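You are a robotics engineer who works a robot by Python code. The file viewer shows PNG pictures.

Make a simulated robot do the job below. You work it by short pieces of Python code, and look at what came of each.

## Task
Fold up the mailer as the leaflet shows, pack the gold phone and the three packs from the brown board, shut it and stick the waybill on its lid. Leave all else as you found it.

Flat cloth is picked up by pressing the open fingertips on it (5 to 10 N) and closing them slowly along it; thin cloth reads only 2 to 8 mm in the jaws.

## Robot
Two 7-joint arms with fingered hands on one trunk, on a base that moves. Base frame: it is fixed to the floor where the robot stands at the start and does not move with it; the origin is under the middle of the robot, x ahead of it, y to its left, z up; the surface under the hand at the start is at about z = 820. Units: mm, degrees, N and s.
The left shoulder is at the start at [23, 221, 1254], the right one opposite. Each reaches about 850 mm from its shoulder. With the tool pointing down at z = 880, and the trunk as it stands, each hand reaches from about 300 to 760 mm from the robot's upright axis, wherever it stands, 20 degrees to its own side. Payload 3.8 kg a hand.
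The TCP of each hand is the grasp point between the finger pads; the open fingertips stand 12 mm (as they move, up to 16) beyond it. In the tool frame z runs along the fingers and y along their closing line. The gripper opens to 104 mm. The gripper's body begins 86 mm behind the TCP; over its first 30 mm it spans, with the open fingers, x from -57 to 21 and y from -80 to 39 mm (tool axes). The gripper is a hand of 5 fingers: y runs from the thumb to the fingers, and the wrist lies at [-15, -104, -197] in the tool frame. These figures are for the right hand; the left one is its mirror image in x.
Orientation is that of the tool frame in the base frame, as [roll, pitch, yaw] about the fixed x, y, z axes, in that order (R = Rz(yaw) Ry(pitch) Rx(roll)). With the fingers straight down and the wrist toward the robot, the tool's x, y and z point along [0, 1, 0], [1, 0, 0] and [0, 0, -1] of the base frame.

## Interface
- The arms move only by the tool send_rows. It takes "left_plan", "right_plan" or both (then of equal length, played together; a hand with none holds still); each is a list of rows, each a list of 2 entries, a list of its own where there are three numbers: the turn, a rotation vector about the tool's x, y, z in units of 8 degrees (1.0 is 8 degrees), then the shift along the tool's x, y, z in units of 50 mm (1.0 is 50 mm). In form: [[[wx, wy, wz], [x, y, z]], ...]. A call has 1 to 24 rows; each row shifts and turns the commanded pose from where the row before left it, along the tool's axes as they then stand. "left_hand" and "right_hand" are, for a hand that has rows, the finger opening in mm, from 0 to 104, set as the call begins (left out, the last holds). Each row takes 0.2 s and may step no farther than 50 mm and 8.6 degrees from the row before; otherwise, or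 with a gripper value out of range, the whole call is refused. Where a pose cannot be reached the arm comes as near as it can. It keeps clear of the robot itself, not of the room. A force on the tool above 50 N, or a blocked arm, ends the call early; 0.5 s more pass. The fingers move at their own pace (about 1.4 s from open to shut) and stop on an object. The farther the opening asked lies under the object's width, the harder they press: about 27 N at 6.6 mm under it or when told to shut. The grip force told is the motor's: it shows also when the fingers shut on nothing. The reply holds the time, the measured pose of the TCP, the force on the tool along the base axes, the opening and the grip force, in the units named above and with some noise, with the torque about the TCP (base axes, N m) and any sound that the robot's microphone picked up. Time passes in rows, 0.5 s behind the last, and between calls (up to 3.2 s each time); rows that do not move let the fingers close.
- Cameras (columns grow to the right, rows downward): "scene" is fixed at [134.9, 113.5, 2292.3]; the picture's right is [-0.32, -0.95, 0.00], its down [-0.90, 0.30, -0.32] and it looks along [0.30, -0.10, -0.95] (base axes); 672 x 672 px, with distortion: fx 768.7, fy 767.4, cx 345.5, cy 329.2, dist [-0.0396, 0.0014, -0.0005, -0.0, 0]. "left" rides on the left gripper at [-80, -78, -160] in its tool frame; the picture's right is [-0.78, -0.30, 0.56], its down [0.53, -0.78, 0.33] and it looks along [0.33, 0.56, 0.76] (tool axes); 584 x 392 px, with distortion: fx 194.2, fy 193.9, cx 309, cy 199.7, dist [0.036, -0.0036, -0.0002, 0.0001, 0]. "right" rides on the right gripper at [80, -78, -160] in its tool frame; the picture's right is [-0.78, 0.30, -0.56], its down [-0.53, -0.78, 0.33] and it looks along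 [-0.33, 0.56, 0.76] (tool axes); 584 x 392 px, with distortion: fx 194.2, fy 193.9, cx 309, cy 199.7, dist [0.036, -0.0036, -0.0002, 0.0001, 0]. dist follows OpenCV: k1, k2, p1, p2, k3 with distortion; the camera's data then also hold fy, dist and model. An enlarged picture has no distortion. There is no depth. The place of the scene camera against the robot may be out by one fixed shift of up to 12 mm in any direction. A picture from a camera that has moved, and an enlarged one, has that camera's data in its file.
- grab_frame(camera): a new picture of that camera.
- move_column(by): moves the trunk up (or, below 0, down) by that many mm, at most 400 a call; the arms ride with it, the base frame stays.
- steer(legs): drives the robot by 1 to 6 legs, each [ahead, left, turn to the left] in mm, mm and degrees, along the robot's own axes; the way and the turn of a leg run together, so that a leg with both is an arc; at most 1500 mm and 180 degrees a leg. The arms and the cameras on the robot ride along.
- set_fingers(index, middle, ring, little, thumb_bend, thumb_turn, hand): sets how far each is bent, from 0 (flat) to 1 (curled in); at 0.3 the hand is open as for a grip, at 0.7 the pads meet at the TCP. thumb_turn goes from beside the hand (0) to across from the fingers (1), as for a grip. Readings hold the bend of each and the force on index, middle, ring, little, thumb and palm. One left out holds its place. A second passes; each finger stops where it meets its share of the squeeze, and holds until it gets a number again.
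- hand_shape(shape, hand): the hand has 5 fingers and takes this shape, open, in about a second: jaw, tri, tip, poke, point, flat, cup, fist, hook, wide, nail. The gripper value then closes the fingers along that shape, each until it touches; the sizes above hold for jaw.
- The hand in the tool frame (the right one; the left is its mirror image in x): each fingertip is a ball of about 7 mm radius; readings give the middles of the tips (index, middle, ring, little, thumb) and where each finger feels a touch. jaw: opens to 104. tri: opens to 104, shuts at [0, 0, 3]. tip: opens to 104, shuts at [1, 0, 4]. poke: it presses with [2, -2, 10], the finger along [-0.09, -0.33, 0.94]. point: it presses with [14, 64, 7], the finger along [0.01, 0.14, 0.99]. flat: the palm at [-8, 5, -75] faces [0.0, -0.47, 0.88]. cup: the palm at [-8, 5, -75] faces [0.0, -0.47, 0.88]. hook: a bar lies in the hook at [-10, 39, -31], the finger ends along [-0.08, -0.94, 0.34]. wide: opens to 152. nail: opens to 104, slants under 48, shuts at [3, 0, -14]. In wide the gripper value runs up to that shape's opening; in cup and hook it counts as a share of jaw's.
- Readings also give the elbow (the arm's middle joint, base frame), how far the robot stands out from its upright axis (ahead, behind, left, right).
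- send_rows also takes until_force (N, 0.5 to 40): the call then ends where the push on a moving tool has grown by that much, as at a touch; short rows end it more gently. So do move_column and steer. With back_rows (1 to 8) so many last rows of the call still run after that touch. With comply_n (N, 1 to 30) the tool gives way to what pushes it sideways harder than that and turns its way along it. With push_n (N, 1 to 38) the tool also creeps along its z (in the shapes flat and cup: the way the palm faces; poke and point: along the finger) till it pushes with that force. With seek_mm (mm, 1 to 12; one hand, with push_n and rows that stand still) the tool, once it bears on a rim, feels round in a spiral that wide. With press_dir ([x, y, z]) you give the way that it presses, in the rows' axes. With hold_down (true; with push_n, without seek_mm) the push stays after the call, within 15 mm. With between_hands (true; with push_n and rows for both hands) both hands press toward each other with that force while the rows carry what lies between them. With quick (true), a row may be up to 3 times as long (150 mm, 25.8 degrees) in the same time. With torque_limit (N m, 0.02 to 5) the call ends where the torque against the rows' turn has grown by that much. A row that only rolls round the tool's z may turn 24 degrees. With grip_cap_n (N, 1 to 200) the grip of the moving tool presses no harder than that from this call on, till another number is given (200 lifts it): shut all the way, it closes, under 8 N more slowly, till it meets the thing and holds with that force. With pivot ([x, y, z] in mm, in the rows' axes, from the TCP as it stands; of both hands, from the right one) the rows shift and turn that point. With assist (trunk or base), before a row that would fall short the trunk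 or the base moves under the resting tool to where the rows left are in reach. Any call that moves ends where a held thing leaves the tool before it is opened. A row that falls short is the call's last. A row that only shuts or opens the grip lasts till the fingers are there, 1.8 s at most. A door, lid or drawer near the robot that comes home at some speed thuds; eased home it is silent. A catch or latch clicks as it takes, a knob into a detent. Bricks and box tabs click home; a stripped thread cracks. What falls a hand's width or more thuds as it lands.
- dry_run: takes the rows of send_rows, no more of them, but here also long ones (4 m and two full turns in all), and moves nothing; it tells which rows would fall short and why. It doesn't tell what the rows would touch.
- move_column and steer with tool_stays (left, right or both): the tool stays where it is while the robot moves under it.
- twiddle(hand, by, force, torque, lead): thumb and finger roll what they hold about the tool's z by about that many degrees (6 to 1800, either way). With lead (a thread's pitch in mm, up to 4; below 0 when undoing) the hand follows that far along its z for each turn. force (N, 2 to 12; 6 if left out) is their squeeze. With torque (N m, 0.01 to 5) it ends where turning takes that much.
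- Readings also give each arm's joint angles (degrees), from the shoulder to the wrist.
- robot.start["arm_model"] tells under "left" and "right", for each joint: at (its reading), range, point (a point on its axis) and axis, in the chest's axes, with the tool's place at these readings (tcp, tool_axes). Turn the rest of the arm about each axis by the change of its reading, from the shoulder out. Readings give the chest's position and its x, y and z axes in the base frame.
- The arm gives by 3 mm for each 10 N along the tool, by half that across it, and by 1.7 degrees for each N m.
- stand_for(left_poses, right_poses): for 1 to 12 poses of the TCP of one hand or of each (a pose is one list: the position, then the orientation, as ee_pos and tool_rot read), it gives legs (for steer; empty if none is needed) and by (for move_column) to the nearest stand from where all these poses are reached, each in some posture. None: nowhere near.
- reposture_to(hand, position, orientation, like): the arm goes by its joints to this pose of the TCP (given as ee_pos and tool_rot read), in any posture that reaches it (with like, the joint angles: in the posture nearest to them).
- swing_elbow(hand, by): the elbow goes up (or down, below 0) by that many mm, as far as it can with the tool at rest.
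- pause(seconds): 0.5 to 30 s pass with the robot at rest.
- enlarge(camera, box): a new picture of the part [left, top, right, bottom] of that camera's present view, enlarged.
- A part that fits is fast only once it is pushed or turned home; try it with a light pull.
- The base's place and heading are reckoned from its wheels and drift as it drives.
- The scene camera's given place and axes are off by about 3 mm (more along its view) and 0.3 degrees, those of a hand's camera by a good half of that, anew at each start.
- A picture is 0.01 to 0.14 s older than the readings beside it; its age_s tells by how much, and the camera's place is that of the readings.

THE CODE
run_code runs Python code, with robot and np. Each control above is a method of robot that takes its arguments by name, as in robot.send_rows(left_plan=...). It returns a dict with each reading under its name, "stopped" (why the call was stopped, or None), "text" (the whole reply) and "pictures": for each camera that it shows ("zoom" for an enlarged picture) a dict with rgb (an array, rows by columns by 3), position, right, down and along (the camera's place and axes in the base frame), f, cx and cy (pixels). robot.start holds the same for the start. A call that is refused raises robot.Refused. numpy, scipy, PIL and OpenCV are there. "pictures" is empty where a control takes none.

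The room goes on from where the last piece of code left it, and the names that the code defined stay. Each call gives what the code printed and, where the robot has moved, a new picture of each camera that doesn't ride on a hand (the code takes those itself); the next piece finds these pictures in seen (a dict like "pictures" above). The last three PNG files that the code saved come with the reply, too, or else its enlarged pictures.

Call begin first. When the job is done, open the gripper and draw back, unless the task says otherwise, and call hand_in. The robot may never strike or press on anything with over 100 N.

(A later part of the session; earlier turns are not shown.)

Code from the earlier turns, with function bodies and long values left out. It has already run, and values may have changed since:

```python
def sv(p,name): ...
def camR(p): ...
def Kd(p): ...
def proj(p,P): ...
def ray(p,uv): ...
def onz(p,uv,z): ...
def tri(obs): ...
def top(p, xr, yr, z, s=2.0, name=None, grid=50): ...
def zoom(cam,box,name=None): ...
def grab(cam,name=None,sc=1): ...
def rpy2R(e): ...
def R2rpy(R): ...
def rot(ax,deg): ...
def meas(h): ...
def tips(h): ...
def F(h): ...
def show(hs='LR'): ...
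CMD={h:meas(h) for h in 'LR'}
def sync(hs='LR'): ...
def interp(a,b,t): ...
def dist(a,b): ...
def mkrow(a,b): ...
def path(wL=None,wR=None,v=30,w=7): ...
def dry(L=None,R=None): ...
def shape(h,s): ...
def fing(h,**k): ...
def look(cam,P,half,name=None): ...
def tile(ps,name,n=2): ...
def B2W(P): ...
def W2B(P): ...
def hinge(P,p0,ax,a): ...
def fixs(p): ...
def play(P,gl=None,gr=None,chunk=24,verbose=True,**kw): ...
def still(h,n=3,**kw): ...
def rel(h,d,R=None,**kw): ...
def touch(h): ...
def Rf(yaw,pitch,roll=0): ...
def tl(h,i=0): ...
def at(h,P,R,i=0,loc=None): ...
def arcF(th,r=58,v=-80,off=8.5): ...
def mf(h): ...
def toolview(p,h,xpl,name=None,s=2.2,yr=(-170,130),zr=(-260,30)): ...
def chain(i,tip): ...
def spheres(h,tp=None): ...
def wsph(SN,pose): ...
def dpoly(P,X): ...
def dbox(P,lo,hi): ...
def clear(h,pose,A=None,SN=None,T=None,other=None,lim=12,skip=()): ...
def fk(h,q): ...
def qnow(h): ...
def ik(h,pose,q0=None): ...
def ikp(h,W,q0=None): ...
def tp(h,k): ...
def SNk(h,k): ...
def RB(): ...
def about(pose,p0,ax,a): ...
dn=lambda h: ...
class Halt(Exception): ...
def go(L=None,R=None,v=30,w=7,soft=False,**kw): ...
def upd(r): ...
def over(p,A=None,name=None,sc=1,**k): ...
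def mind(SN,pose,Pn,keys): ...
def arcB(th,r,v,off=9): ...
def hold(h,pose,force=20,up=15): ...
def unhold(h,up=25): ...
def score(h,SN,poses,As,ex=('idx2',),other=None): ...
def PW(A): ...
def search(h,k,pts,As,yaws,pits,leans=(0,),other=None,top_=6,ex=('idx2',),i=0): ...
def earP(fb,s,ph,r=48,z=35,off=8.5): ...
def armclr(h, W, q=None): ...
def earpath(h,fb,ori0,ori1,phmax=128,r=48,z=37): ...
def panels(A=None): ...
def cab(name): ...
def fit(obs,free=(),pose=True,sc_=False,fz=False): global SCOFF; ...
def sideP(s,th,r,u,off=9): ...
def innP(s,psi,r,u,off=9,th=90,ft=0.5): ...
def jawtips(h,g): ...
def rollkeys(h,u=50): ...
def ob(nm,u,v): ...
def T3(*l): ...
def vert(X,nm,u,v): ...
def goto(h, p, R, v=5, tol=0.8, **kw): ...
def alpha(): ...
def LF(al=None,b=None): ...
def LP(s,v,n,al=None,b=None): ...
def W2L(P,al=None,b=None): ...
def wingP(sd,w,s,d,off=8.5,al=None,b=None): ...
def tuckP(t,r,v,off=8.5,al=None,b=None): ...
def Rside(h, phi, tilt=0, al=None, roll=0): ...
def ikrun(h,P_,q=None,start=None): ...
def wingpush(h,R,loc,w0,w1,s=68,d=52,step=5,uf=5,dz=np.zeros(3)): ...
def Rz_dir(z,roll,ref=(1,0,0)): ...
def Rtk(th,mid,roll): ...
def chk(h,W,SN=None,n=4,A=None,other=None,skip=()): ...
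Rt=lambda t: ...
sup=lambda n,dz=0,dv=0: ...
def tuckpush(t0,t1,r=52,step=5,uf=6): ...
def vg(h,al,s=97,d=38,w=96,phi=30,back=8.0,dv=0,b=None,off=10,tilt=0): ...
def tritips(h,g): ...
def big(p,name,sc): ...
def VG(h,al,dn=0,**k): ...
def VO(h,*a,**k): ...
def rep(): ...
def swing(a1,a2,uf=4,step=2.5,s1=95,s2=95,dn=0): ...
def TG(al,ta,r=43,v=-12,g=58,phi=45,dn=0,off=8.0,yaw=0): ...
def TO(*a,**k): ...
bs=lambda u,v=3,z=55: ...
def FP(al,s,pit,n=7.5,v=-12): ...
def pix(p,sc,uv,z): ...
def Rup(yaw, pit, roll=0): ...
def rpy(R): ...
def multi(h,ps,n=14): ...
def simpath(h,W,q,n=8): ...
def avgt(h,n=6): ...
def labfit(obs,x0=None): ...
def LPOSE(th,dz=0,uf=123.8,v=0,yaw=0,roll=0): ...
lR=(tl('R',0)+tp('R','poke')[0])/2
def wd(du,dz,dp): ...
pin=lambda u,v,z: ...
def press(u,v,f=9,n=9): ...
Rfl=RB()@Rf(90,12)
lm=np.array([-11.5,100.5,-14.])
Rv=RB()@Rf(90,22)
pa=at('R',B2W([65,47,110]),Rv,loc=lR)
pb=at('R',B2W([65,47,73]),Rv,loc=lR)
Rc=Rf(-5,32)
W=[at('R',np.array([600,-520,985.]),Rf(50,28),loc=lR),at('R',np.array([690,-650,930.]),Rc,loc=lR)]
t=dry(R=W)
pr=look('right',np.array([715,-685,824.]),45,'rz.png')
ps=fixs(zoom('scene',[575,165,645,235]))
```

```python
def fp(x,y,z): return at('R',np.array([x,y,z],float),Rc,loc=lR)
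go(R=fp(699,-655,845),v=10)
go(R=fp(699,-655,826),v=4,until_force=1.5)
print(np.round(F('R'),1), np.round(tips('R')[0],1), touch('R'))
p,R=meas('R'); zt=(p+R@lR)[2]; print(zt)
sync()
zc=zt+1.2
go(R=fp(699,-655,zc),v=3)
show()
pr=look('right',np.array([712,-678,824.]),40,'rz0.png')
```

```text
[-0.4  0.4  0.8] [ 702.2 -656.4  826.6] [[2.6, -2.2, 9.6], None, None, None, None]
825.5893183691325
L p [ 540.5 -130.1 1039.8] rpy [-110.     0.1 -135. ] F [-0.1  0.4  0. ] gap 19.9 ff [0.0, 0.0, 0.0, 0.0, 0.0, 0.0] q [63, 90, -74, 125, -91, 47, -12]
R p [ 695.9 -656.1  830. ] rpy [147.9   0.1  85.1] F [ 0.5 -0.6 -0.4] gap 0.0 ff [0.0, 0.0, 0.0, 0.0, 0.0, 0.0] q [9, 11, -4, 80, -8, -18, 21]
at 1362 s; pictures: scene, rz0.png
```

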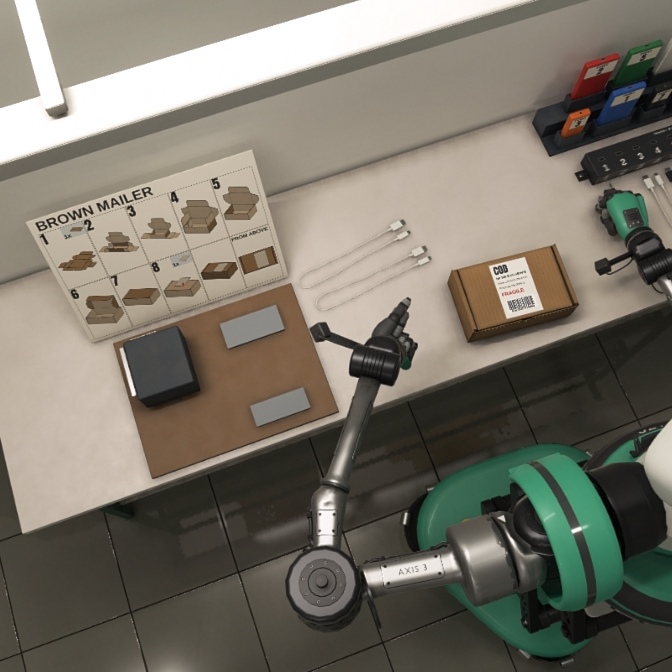

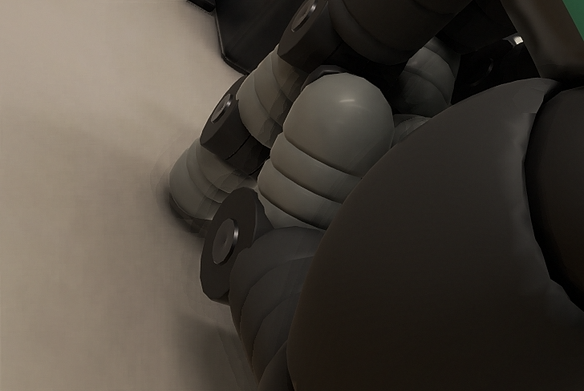

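```python
go(R=[fp(705.6,-661.5,zc),fp(712,-664,zc),fp(717.5,-667,zc)],v=2,until_force=4)
print(np.round(F('R'),1), np.round(tips('R')[0],1), touch('R'))
go(R=[fp(716,-663,zc+1),fp(714,-658,860),fp(690,-610,900)],v=10)
def cabz(name):
    ps=fixs(zoom('scene',[575,165,645,235]))
    top(ps,(660,790),(-740,-620),824,s=5,grid=10,name=name)
cabz('st.png')
pr=look('right',np.array([715,-685,822.]),45)
top(pr,(660,790),(-740,-620),824,s=5,grid=10,name='rt.png');
```

```text
[ 0.  -0.3  0.2] [ 714.4 -665.1  825.9] [[1.9, -3.8, 7.7], None, None, None, None]
at 1368 s; pictures: scene, st.png, rt.png
```

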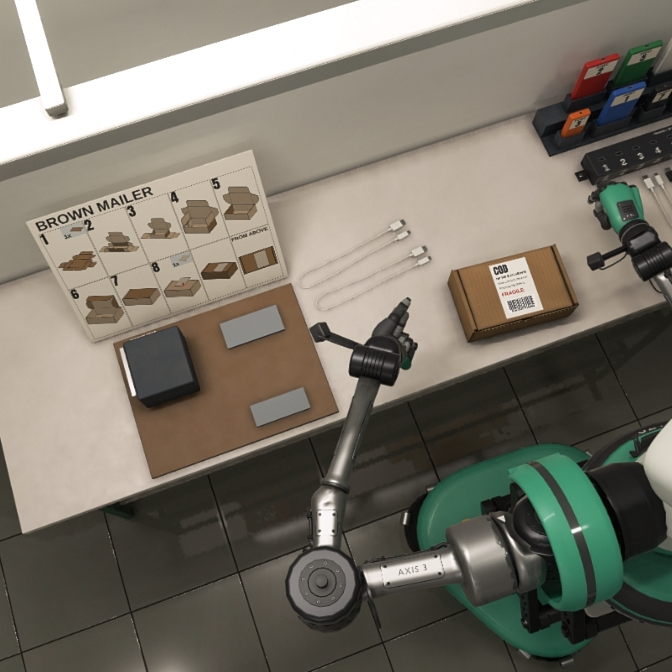

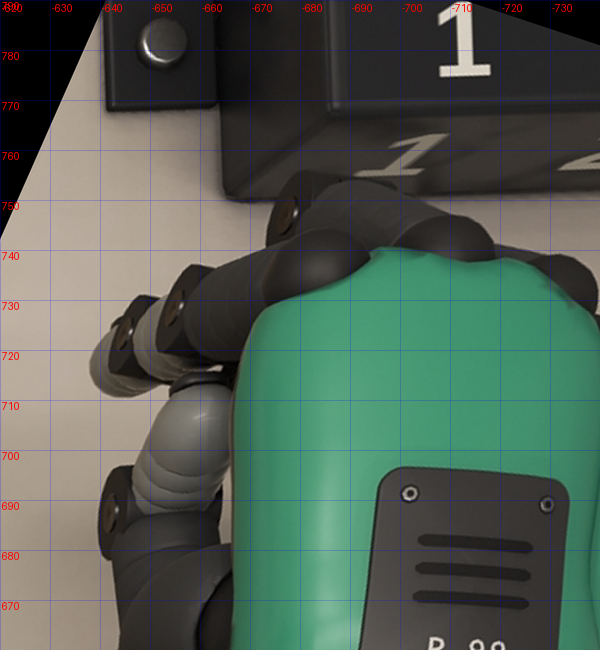

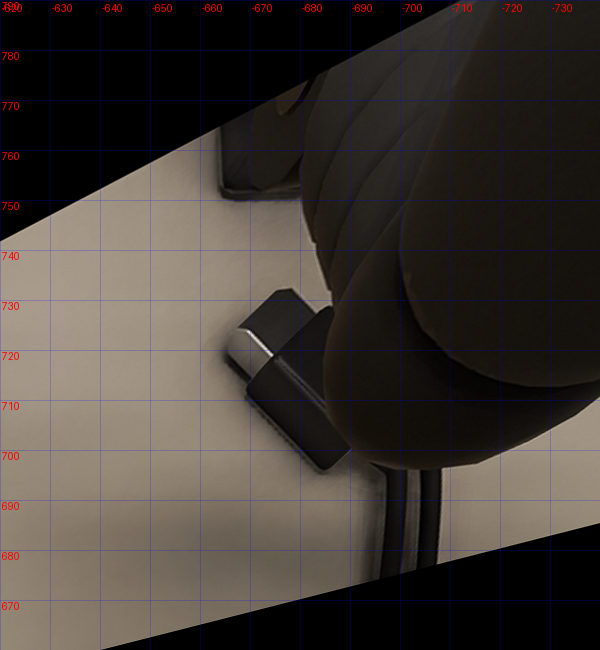

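```python
go(R=fp(670,-690,930),v=15)
cabz('st.png')
pr=look('right',np.array([715,-685,822.]),45,'rz.png')
top(pr,(660,790),(-740,-620),822,s=5,grid=10,name='rt.png');
```

```text
at 1369 s; pictures: scene, st.png, rz.png, rt.png
```

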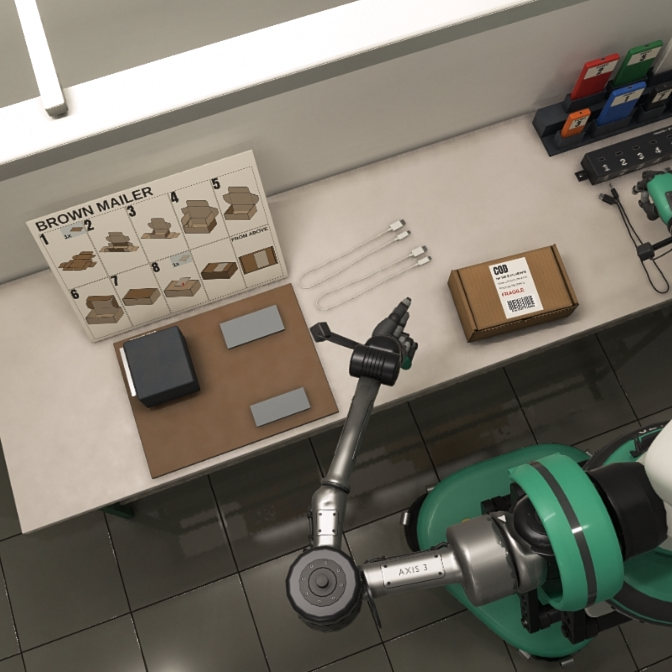

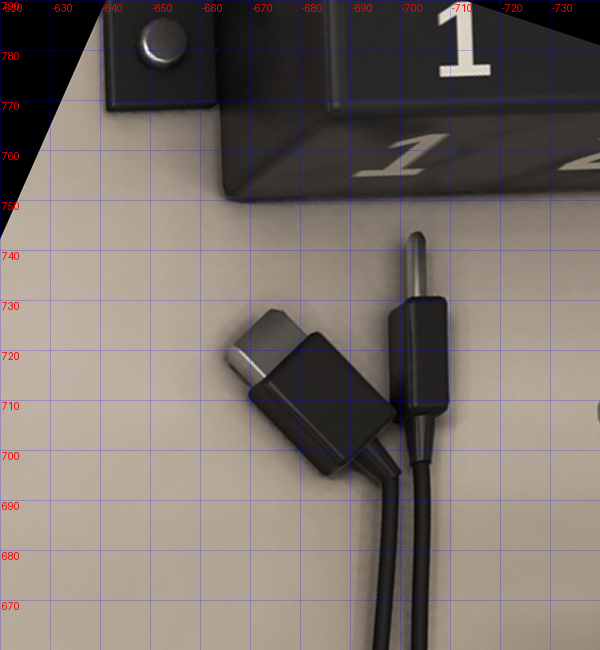

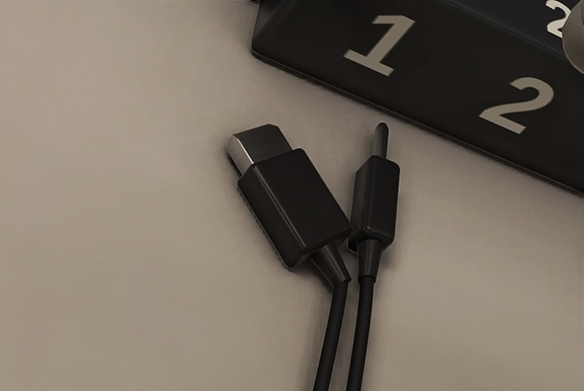

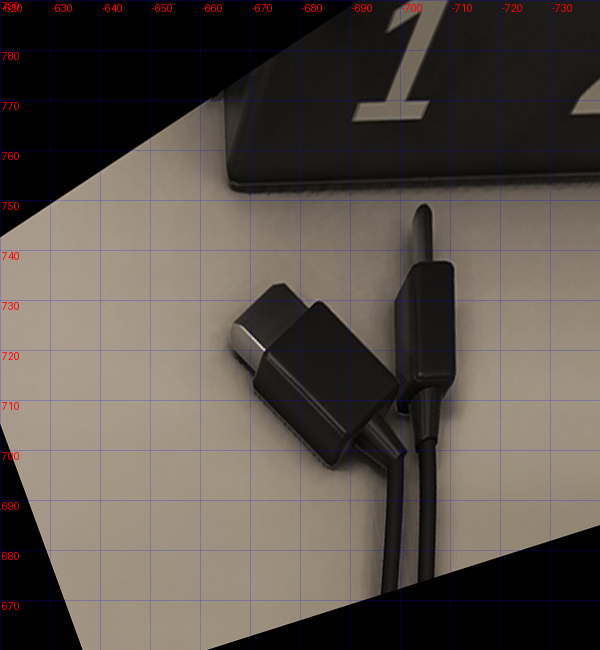

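```python
OFF=np.array([2.5,-3.0,0])
Rc2=Rf(-5,36)
def fq(x,y,z,R=None): return at('R',np.array([x,y,z],float)+OFF,Rc2 if R is None else R,loc=lR)
go(R=[fq(700,-686,880),fq(705,-687.5,845)],v=12)
goto('R',*fq(705,-687.5,842),v=3)
go(R=fq(705,-687.5,830),v=3,until_force=1.2)
print(np.round(F('R'),1), np.round(tips('R')[0],1), touch('R'))
still('R',5,push_n=1.5,press_dir=dn('R'))
print(np.round(F('R'),1), np.round(tips('R')[0],1), touch('R'), np.round(meas('R')[0]+meas('R')[1]@lR,1))
cabz('st.png')
```

```text
>> stopped in row 4 (right hand): the force on the tool changed by as much as was asked; the commanded pose now lies on the row's line, as far along as the tool got
[ 0.  -0.8  1.3] [ 705.3 -687.   834. ] [[3.1, -4.7, 8.1], None, None, None, None]
[-0.2 -0.3  1.5] [ 706.6 -688.1  833.6] [[1.4, -3.6, 7.6], None, None, None, None] [ 706.4 -688.6  832.3]
at 1376 s; pictures: scene, st.png
```

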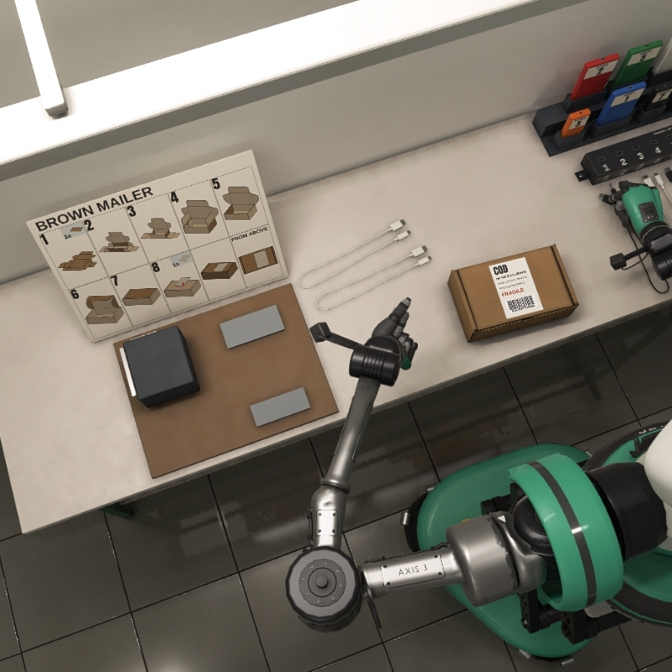

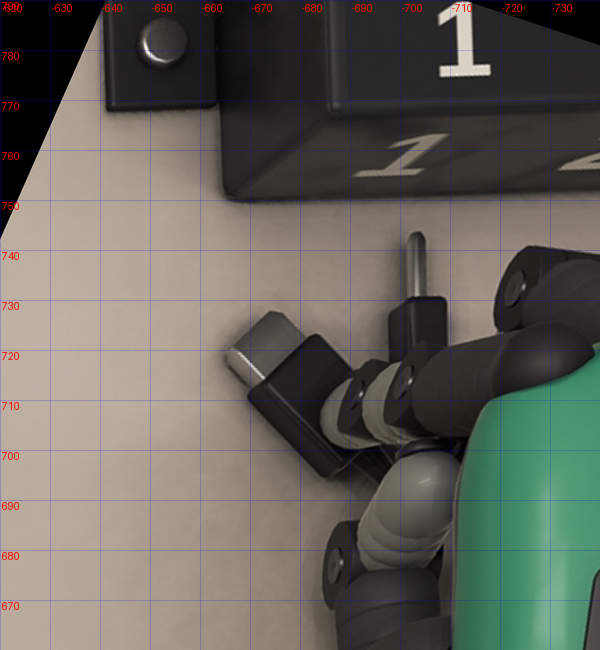

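```python
sync(); p,R=CMD['R']
go(R=(p+np.array([0,14.,0]),R),v=1.5,push_n=1.5,press_dir=dn('R'))
print(np.round(F('R'),1), np.round(tips('R')[0],1), touch('R'), np.round(meas('R')[0]+meas('R')[1]@lR,1))
cabz('st.png')
```

```text
[0.3 0.  2.2] [ 705.  -675.8  833.4] [[2.7, -3.5, 7.6], None, None, None, None] [ 705.3 -676.5  833.1]
at 1378 s; pictures: scene, st.png
```

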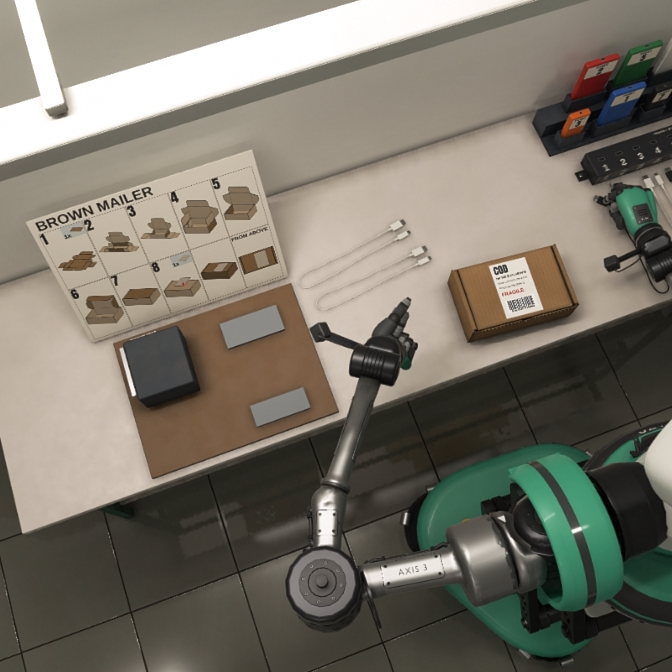

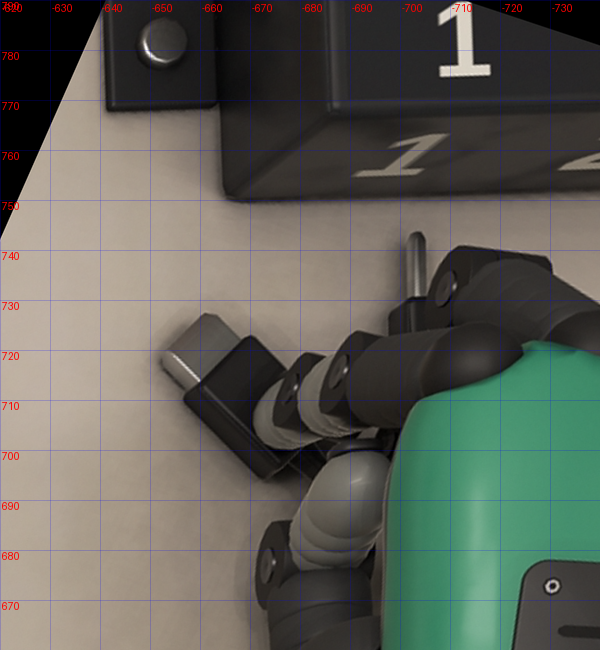

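```python
sync(); p,R=CMD['R']
go(R=(p+np.array([1,6.,0]),R),v=1.5,push_n=1.5,press_dir=dn('R'))
sync(); p,R=CMD['R']
go(R=(p+np.array([0,0,15.]),R),v=5)
go(R=fp(680,-690,900),v=15)
cabz('st.png')
pr=look('right',np.array([715,-675,822.]),45,'rz.png')
```

```text
at 1382 s; pictures: scene, st.png, rz.png
```

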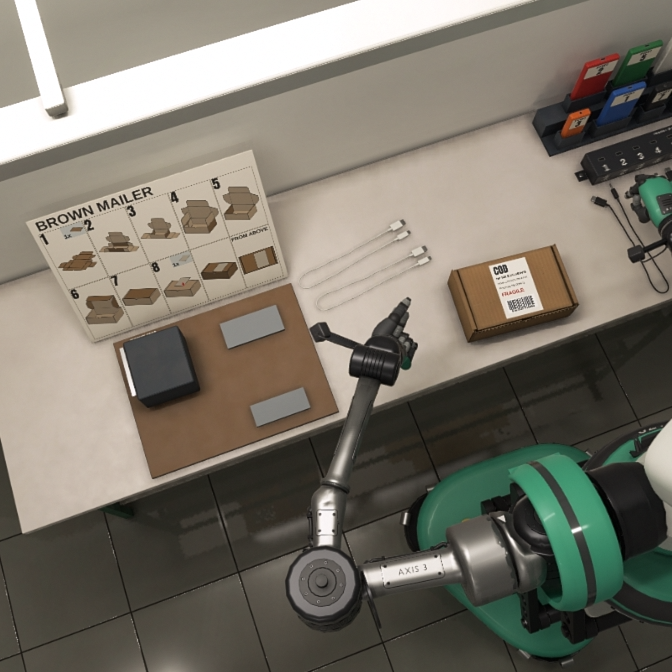

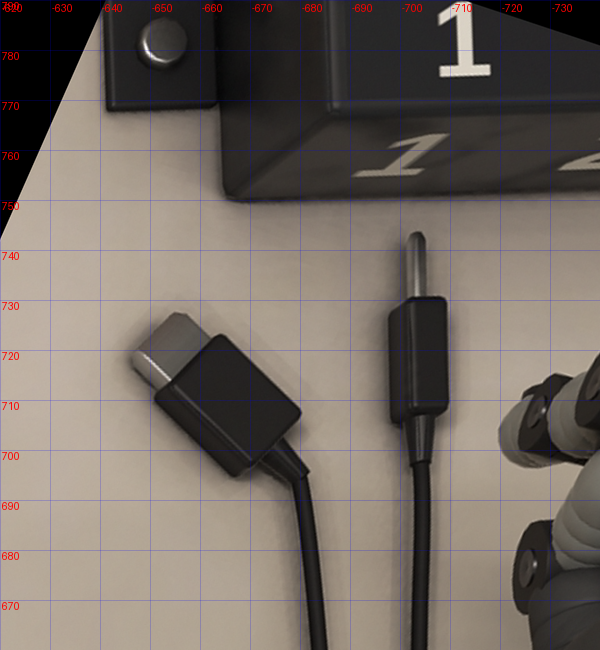

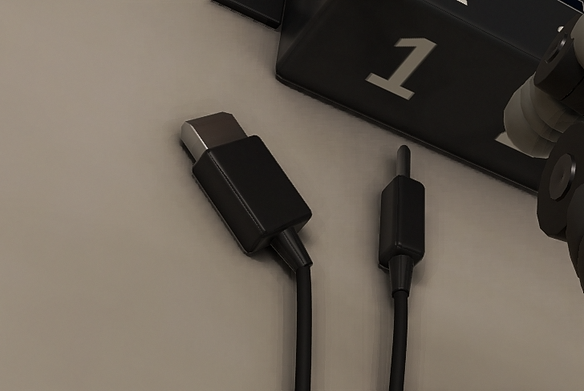

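```python
OFF=np.array([3.2,-2.7,0])
zc=826.8
go(R=[fq(700,-645,880,Rc),fq(703,-637,845,Rc)],v=12)
goto('R',*fq(703,-637,835,Rc),v=3)
go(R=fq(703,-637,zc,Rc),v=3,until_force=2)
print(np.round(F('R'),1), np.round(tips('R')[0],1), touch('R'), np.round(meas('R')[0]+meas('R')[1]@lR,1))
go(R=[fq(710,-645.2,zc,Rc),fq(717.6,-649.5,zc,Rc),fq(722,-655,zc,Rc)],v=2,until_force=4)
print(np.round(F('R'),1), np.round(tips('R')[0],1), touch('R'), np.round(meas('R')[0]+meas('R')[1]@lR,1))
cabz('st.png')
```

```text
[-0.2 -0.1 -0.1] [ 705.  -637.7  827.1] [[2.1, -6.6, 7.2], None, None, None, None] [ 707.5 -638.9  826.9]
[0.1 0.7 1.6] [ 724.8 -657.1  826.3] [[2.1, -2.0, 7.3], None, None, None, None] [ 725.  -657.6  825.7]
at 1391 s; pictures: scene, st.png
```

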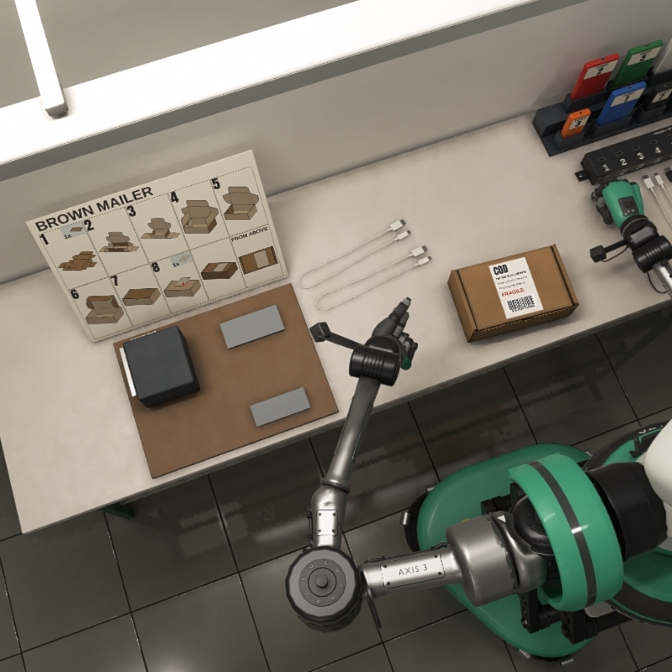

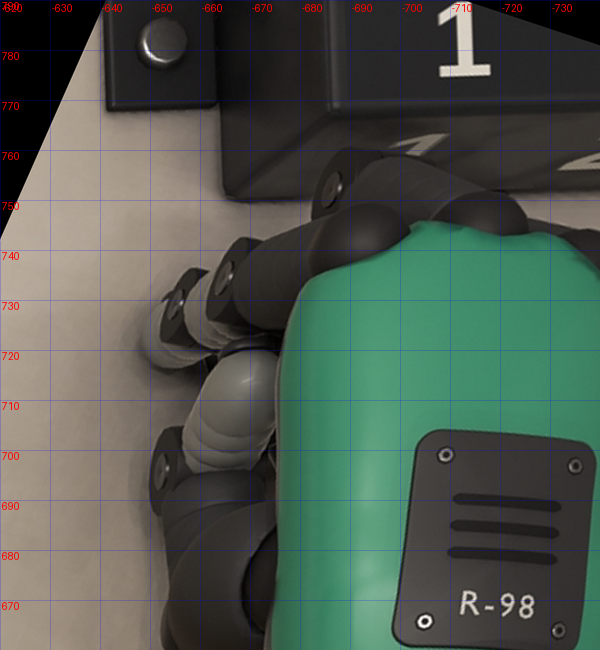

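```python
zc=827.6
go(R=[fq(723.5,-659.5,zc,Rc)],v=2,until_force=4)
go(R=[fq(722,-655,zc+1,Rc),fq(718,-653,850,Rc)],v=6)
go(R=[fp(690,-670,890),fp(680,-700,900)],v=15)
cabz('st.png')
pr=look('right',np.array([715,-675,822.]),45,'rz.png')
```

```text
at 1396 s; pictures: scene, st.png, rz.png
```

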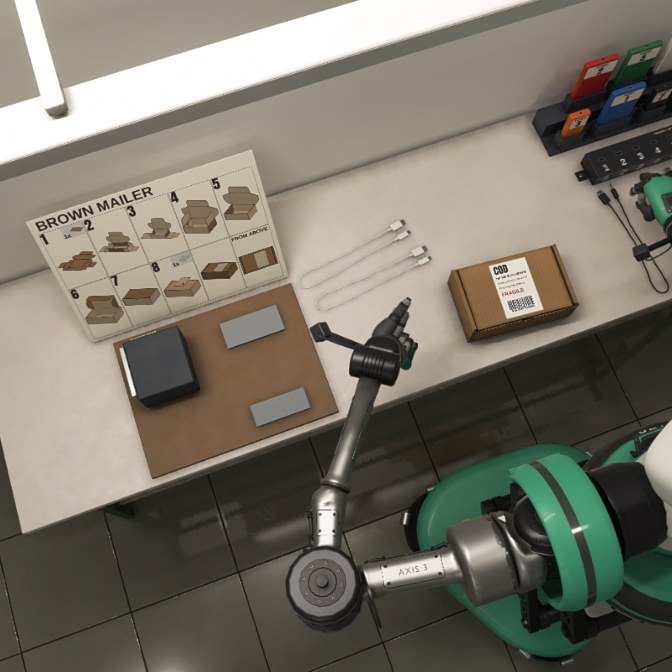

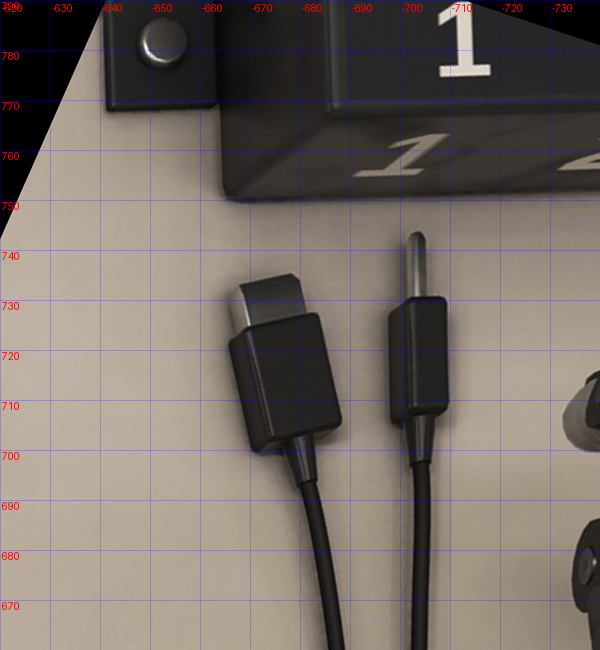

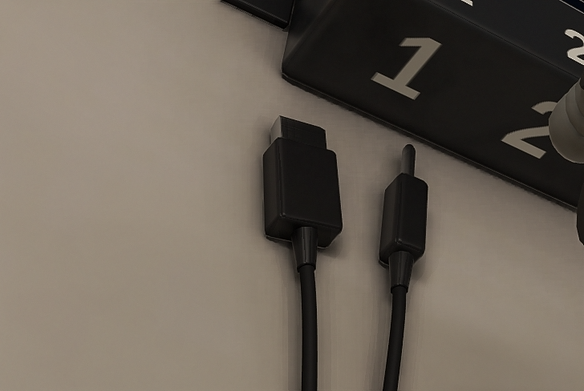

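```python
W=[(np.array([660,-700,980.]),Rf(-5,35)),(np.array([560,-720,1060.]),Rf(-10,55))]
t=dry(R=W); print(t)
if 'every row' in t:
    go(R=W,v=25)
shape('R','jaw'); shape('L','jaw'); sync()
go(L=CMD['L'],R=CMD['R'],gl=104,gr=104,grip_cap_n=200)
show()
from PIL import Image
p1=robot.grab_frame(camera='scene')['pictures']['scene']
a=robot.start['pictures']['scene']['rgb']; b=p1['rgb']
Image.fromarray(np.hstack([a,b]).astype('uint8')).resize((2016,1008),Image.LANCZOS).save('cmp.png')
d=np.abs(a.astype(float)-b.astype(float)).max(2)
Image.fromarray(np.clip(d*3,0,255).astype('uint8')).resize((1008,1008)).save('diff.png')
```

```text
every row is in reach
right fingertips at the last pose, as now bent (base frame): [[563.0, -718.0, 1057.0], [518.0, -721.0, 1082.0], [507.0, -736.0, 1085.0], [499.0, -746.0, 1087.0], [526.0, -708.0, 1080.0]]
L p [ 540.5 -130.2 1039.9] rpy [-109.9    0.1 -134.9] F [-1.   0.1 -0.6] gap 102.9 ff [0.0, 0.0, 0.0, 0.0, 0.0, 0.0] q [63, 90, -74, 126, -91, 48, -12]
R p [ 561.  -719.1 1058.4] rpy [125.1  -0.2  79.7] F [0.  0.5 0.2] gap 97.6 ff [0.0, 0.0, 0.0, 0.0, 0.0, 0.0] q [-23, 16, 13, 132, -12, -20, 32]
at 1401 s; pictures: scene, diff.png
```

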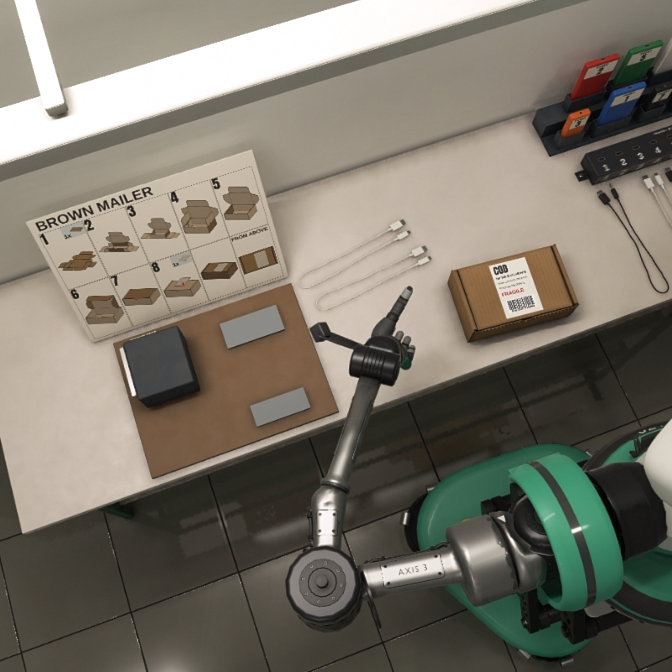

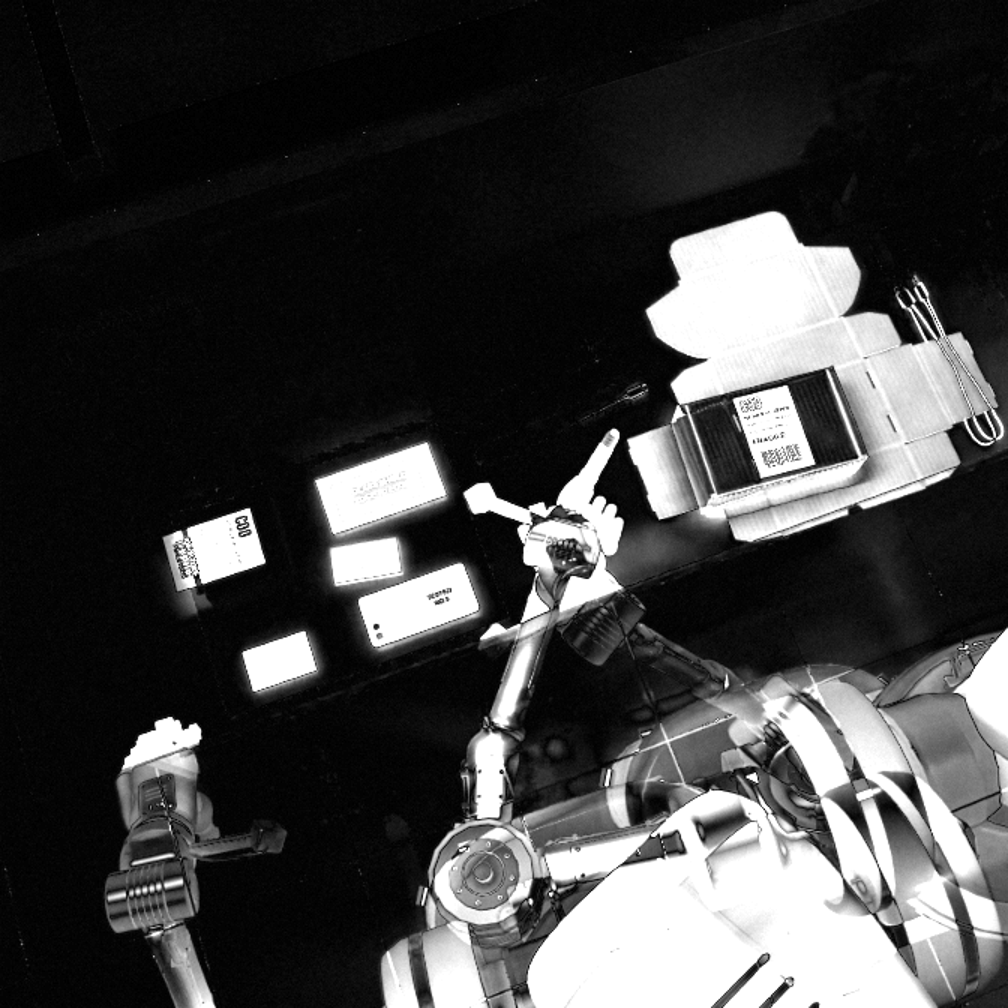

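```python
sync()
pL,RL_=CMD['L']; pR,RR_=CMD['R']
WL=[(pL+np.array([-50,40,50.]),RL_)]
t=dry(L=WL); print(t)
if 'every row' in t: go(L=WL,v=20)
WR=[(pR+np.array([-20,0,40.]),RR_)]
t=dry(R=WR); print(t)
if 'every row' in t: go(R=WR,v=20)
upd(robot.pause(seconds=5)); show()
zoom('scene',[435,225,595,355],'bx.png')
for c in ('left','right'):
    try: look(c,B2W([65,0,35]),150,c+'_f.png')
    except Exception as e: print(c,e)
```

```text
every row is in reach
left fingertips at the last pose, as now bent (base frame): [[484.0, -74.0, 1039.0], [471.0, -85.0, 1034.0], [456.0, -95.0, 1036.0], [435.0, -95.0, 1046.0], [506.0, -105.0, 1147.0]]
every row is in reach
right fingertips at the last pose, as now bent (base frame): [[575.0, -720.0, 1141.0], [575.0, -737.0, 1145.0], [570.0, -753.0, 1147.0], [549.0, -765.0, 1152.0], [507.0, -714.0, 1049.0]]
L p [ 488.9  -89.5 1091. ] rpy [-109.9    0.1 -134.9] F [ 0.  -0.6  0.7] gap 102.9 ff [0.0, 0.1, 0.0, 0.1, 0.0, 0.0] q [66, 107, -71, 132, -76, 50, -23]
R p [ 540.8 -717.8 1098.1] rpy [125.1  -0.2  79.7] F [ 0.  -0.4 -0.2] gap 97.6 ff [0.1, 0.1, 0.1, 0.0, 0.0, 0.0] q [-26, 20, 17, 140, -8, -26, 32]
at 1411 s; pictures: scene, bx.png, left_f.png, right_f.png
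```

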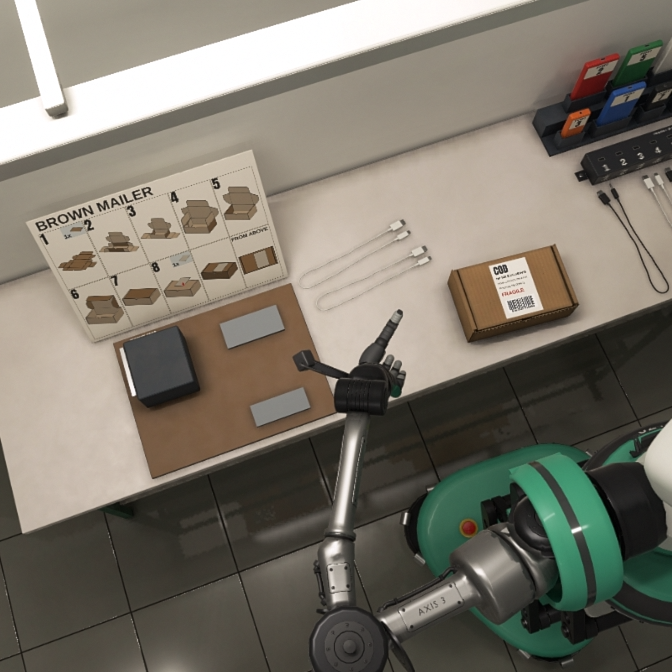

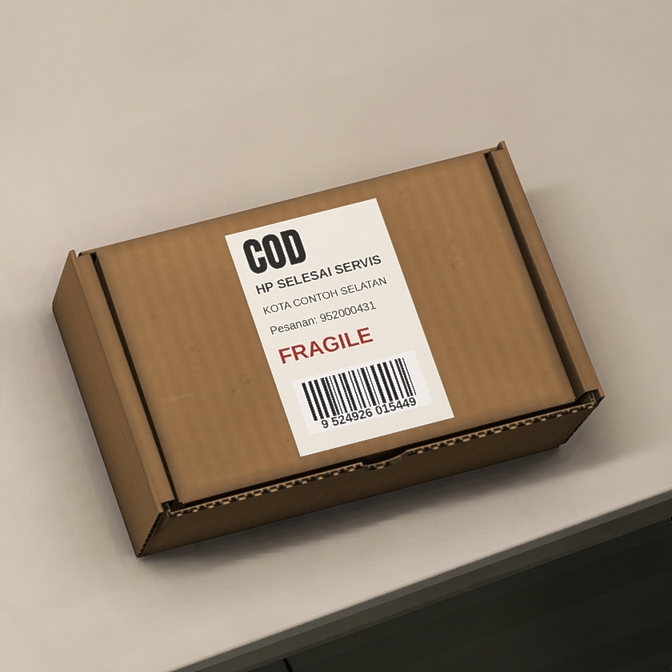

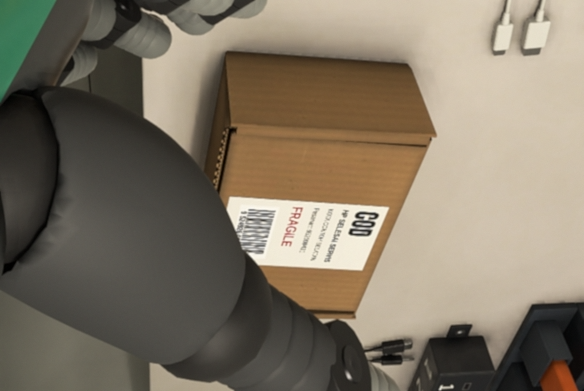

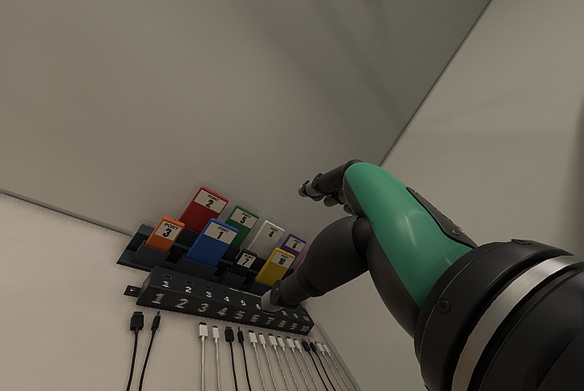

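Request:
hand_in()

```text
Handed in.
```

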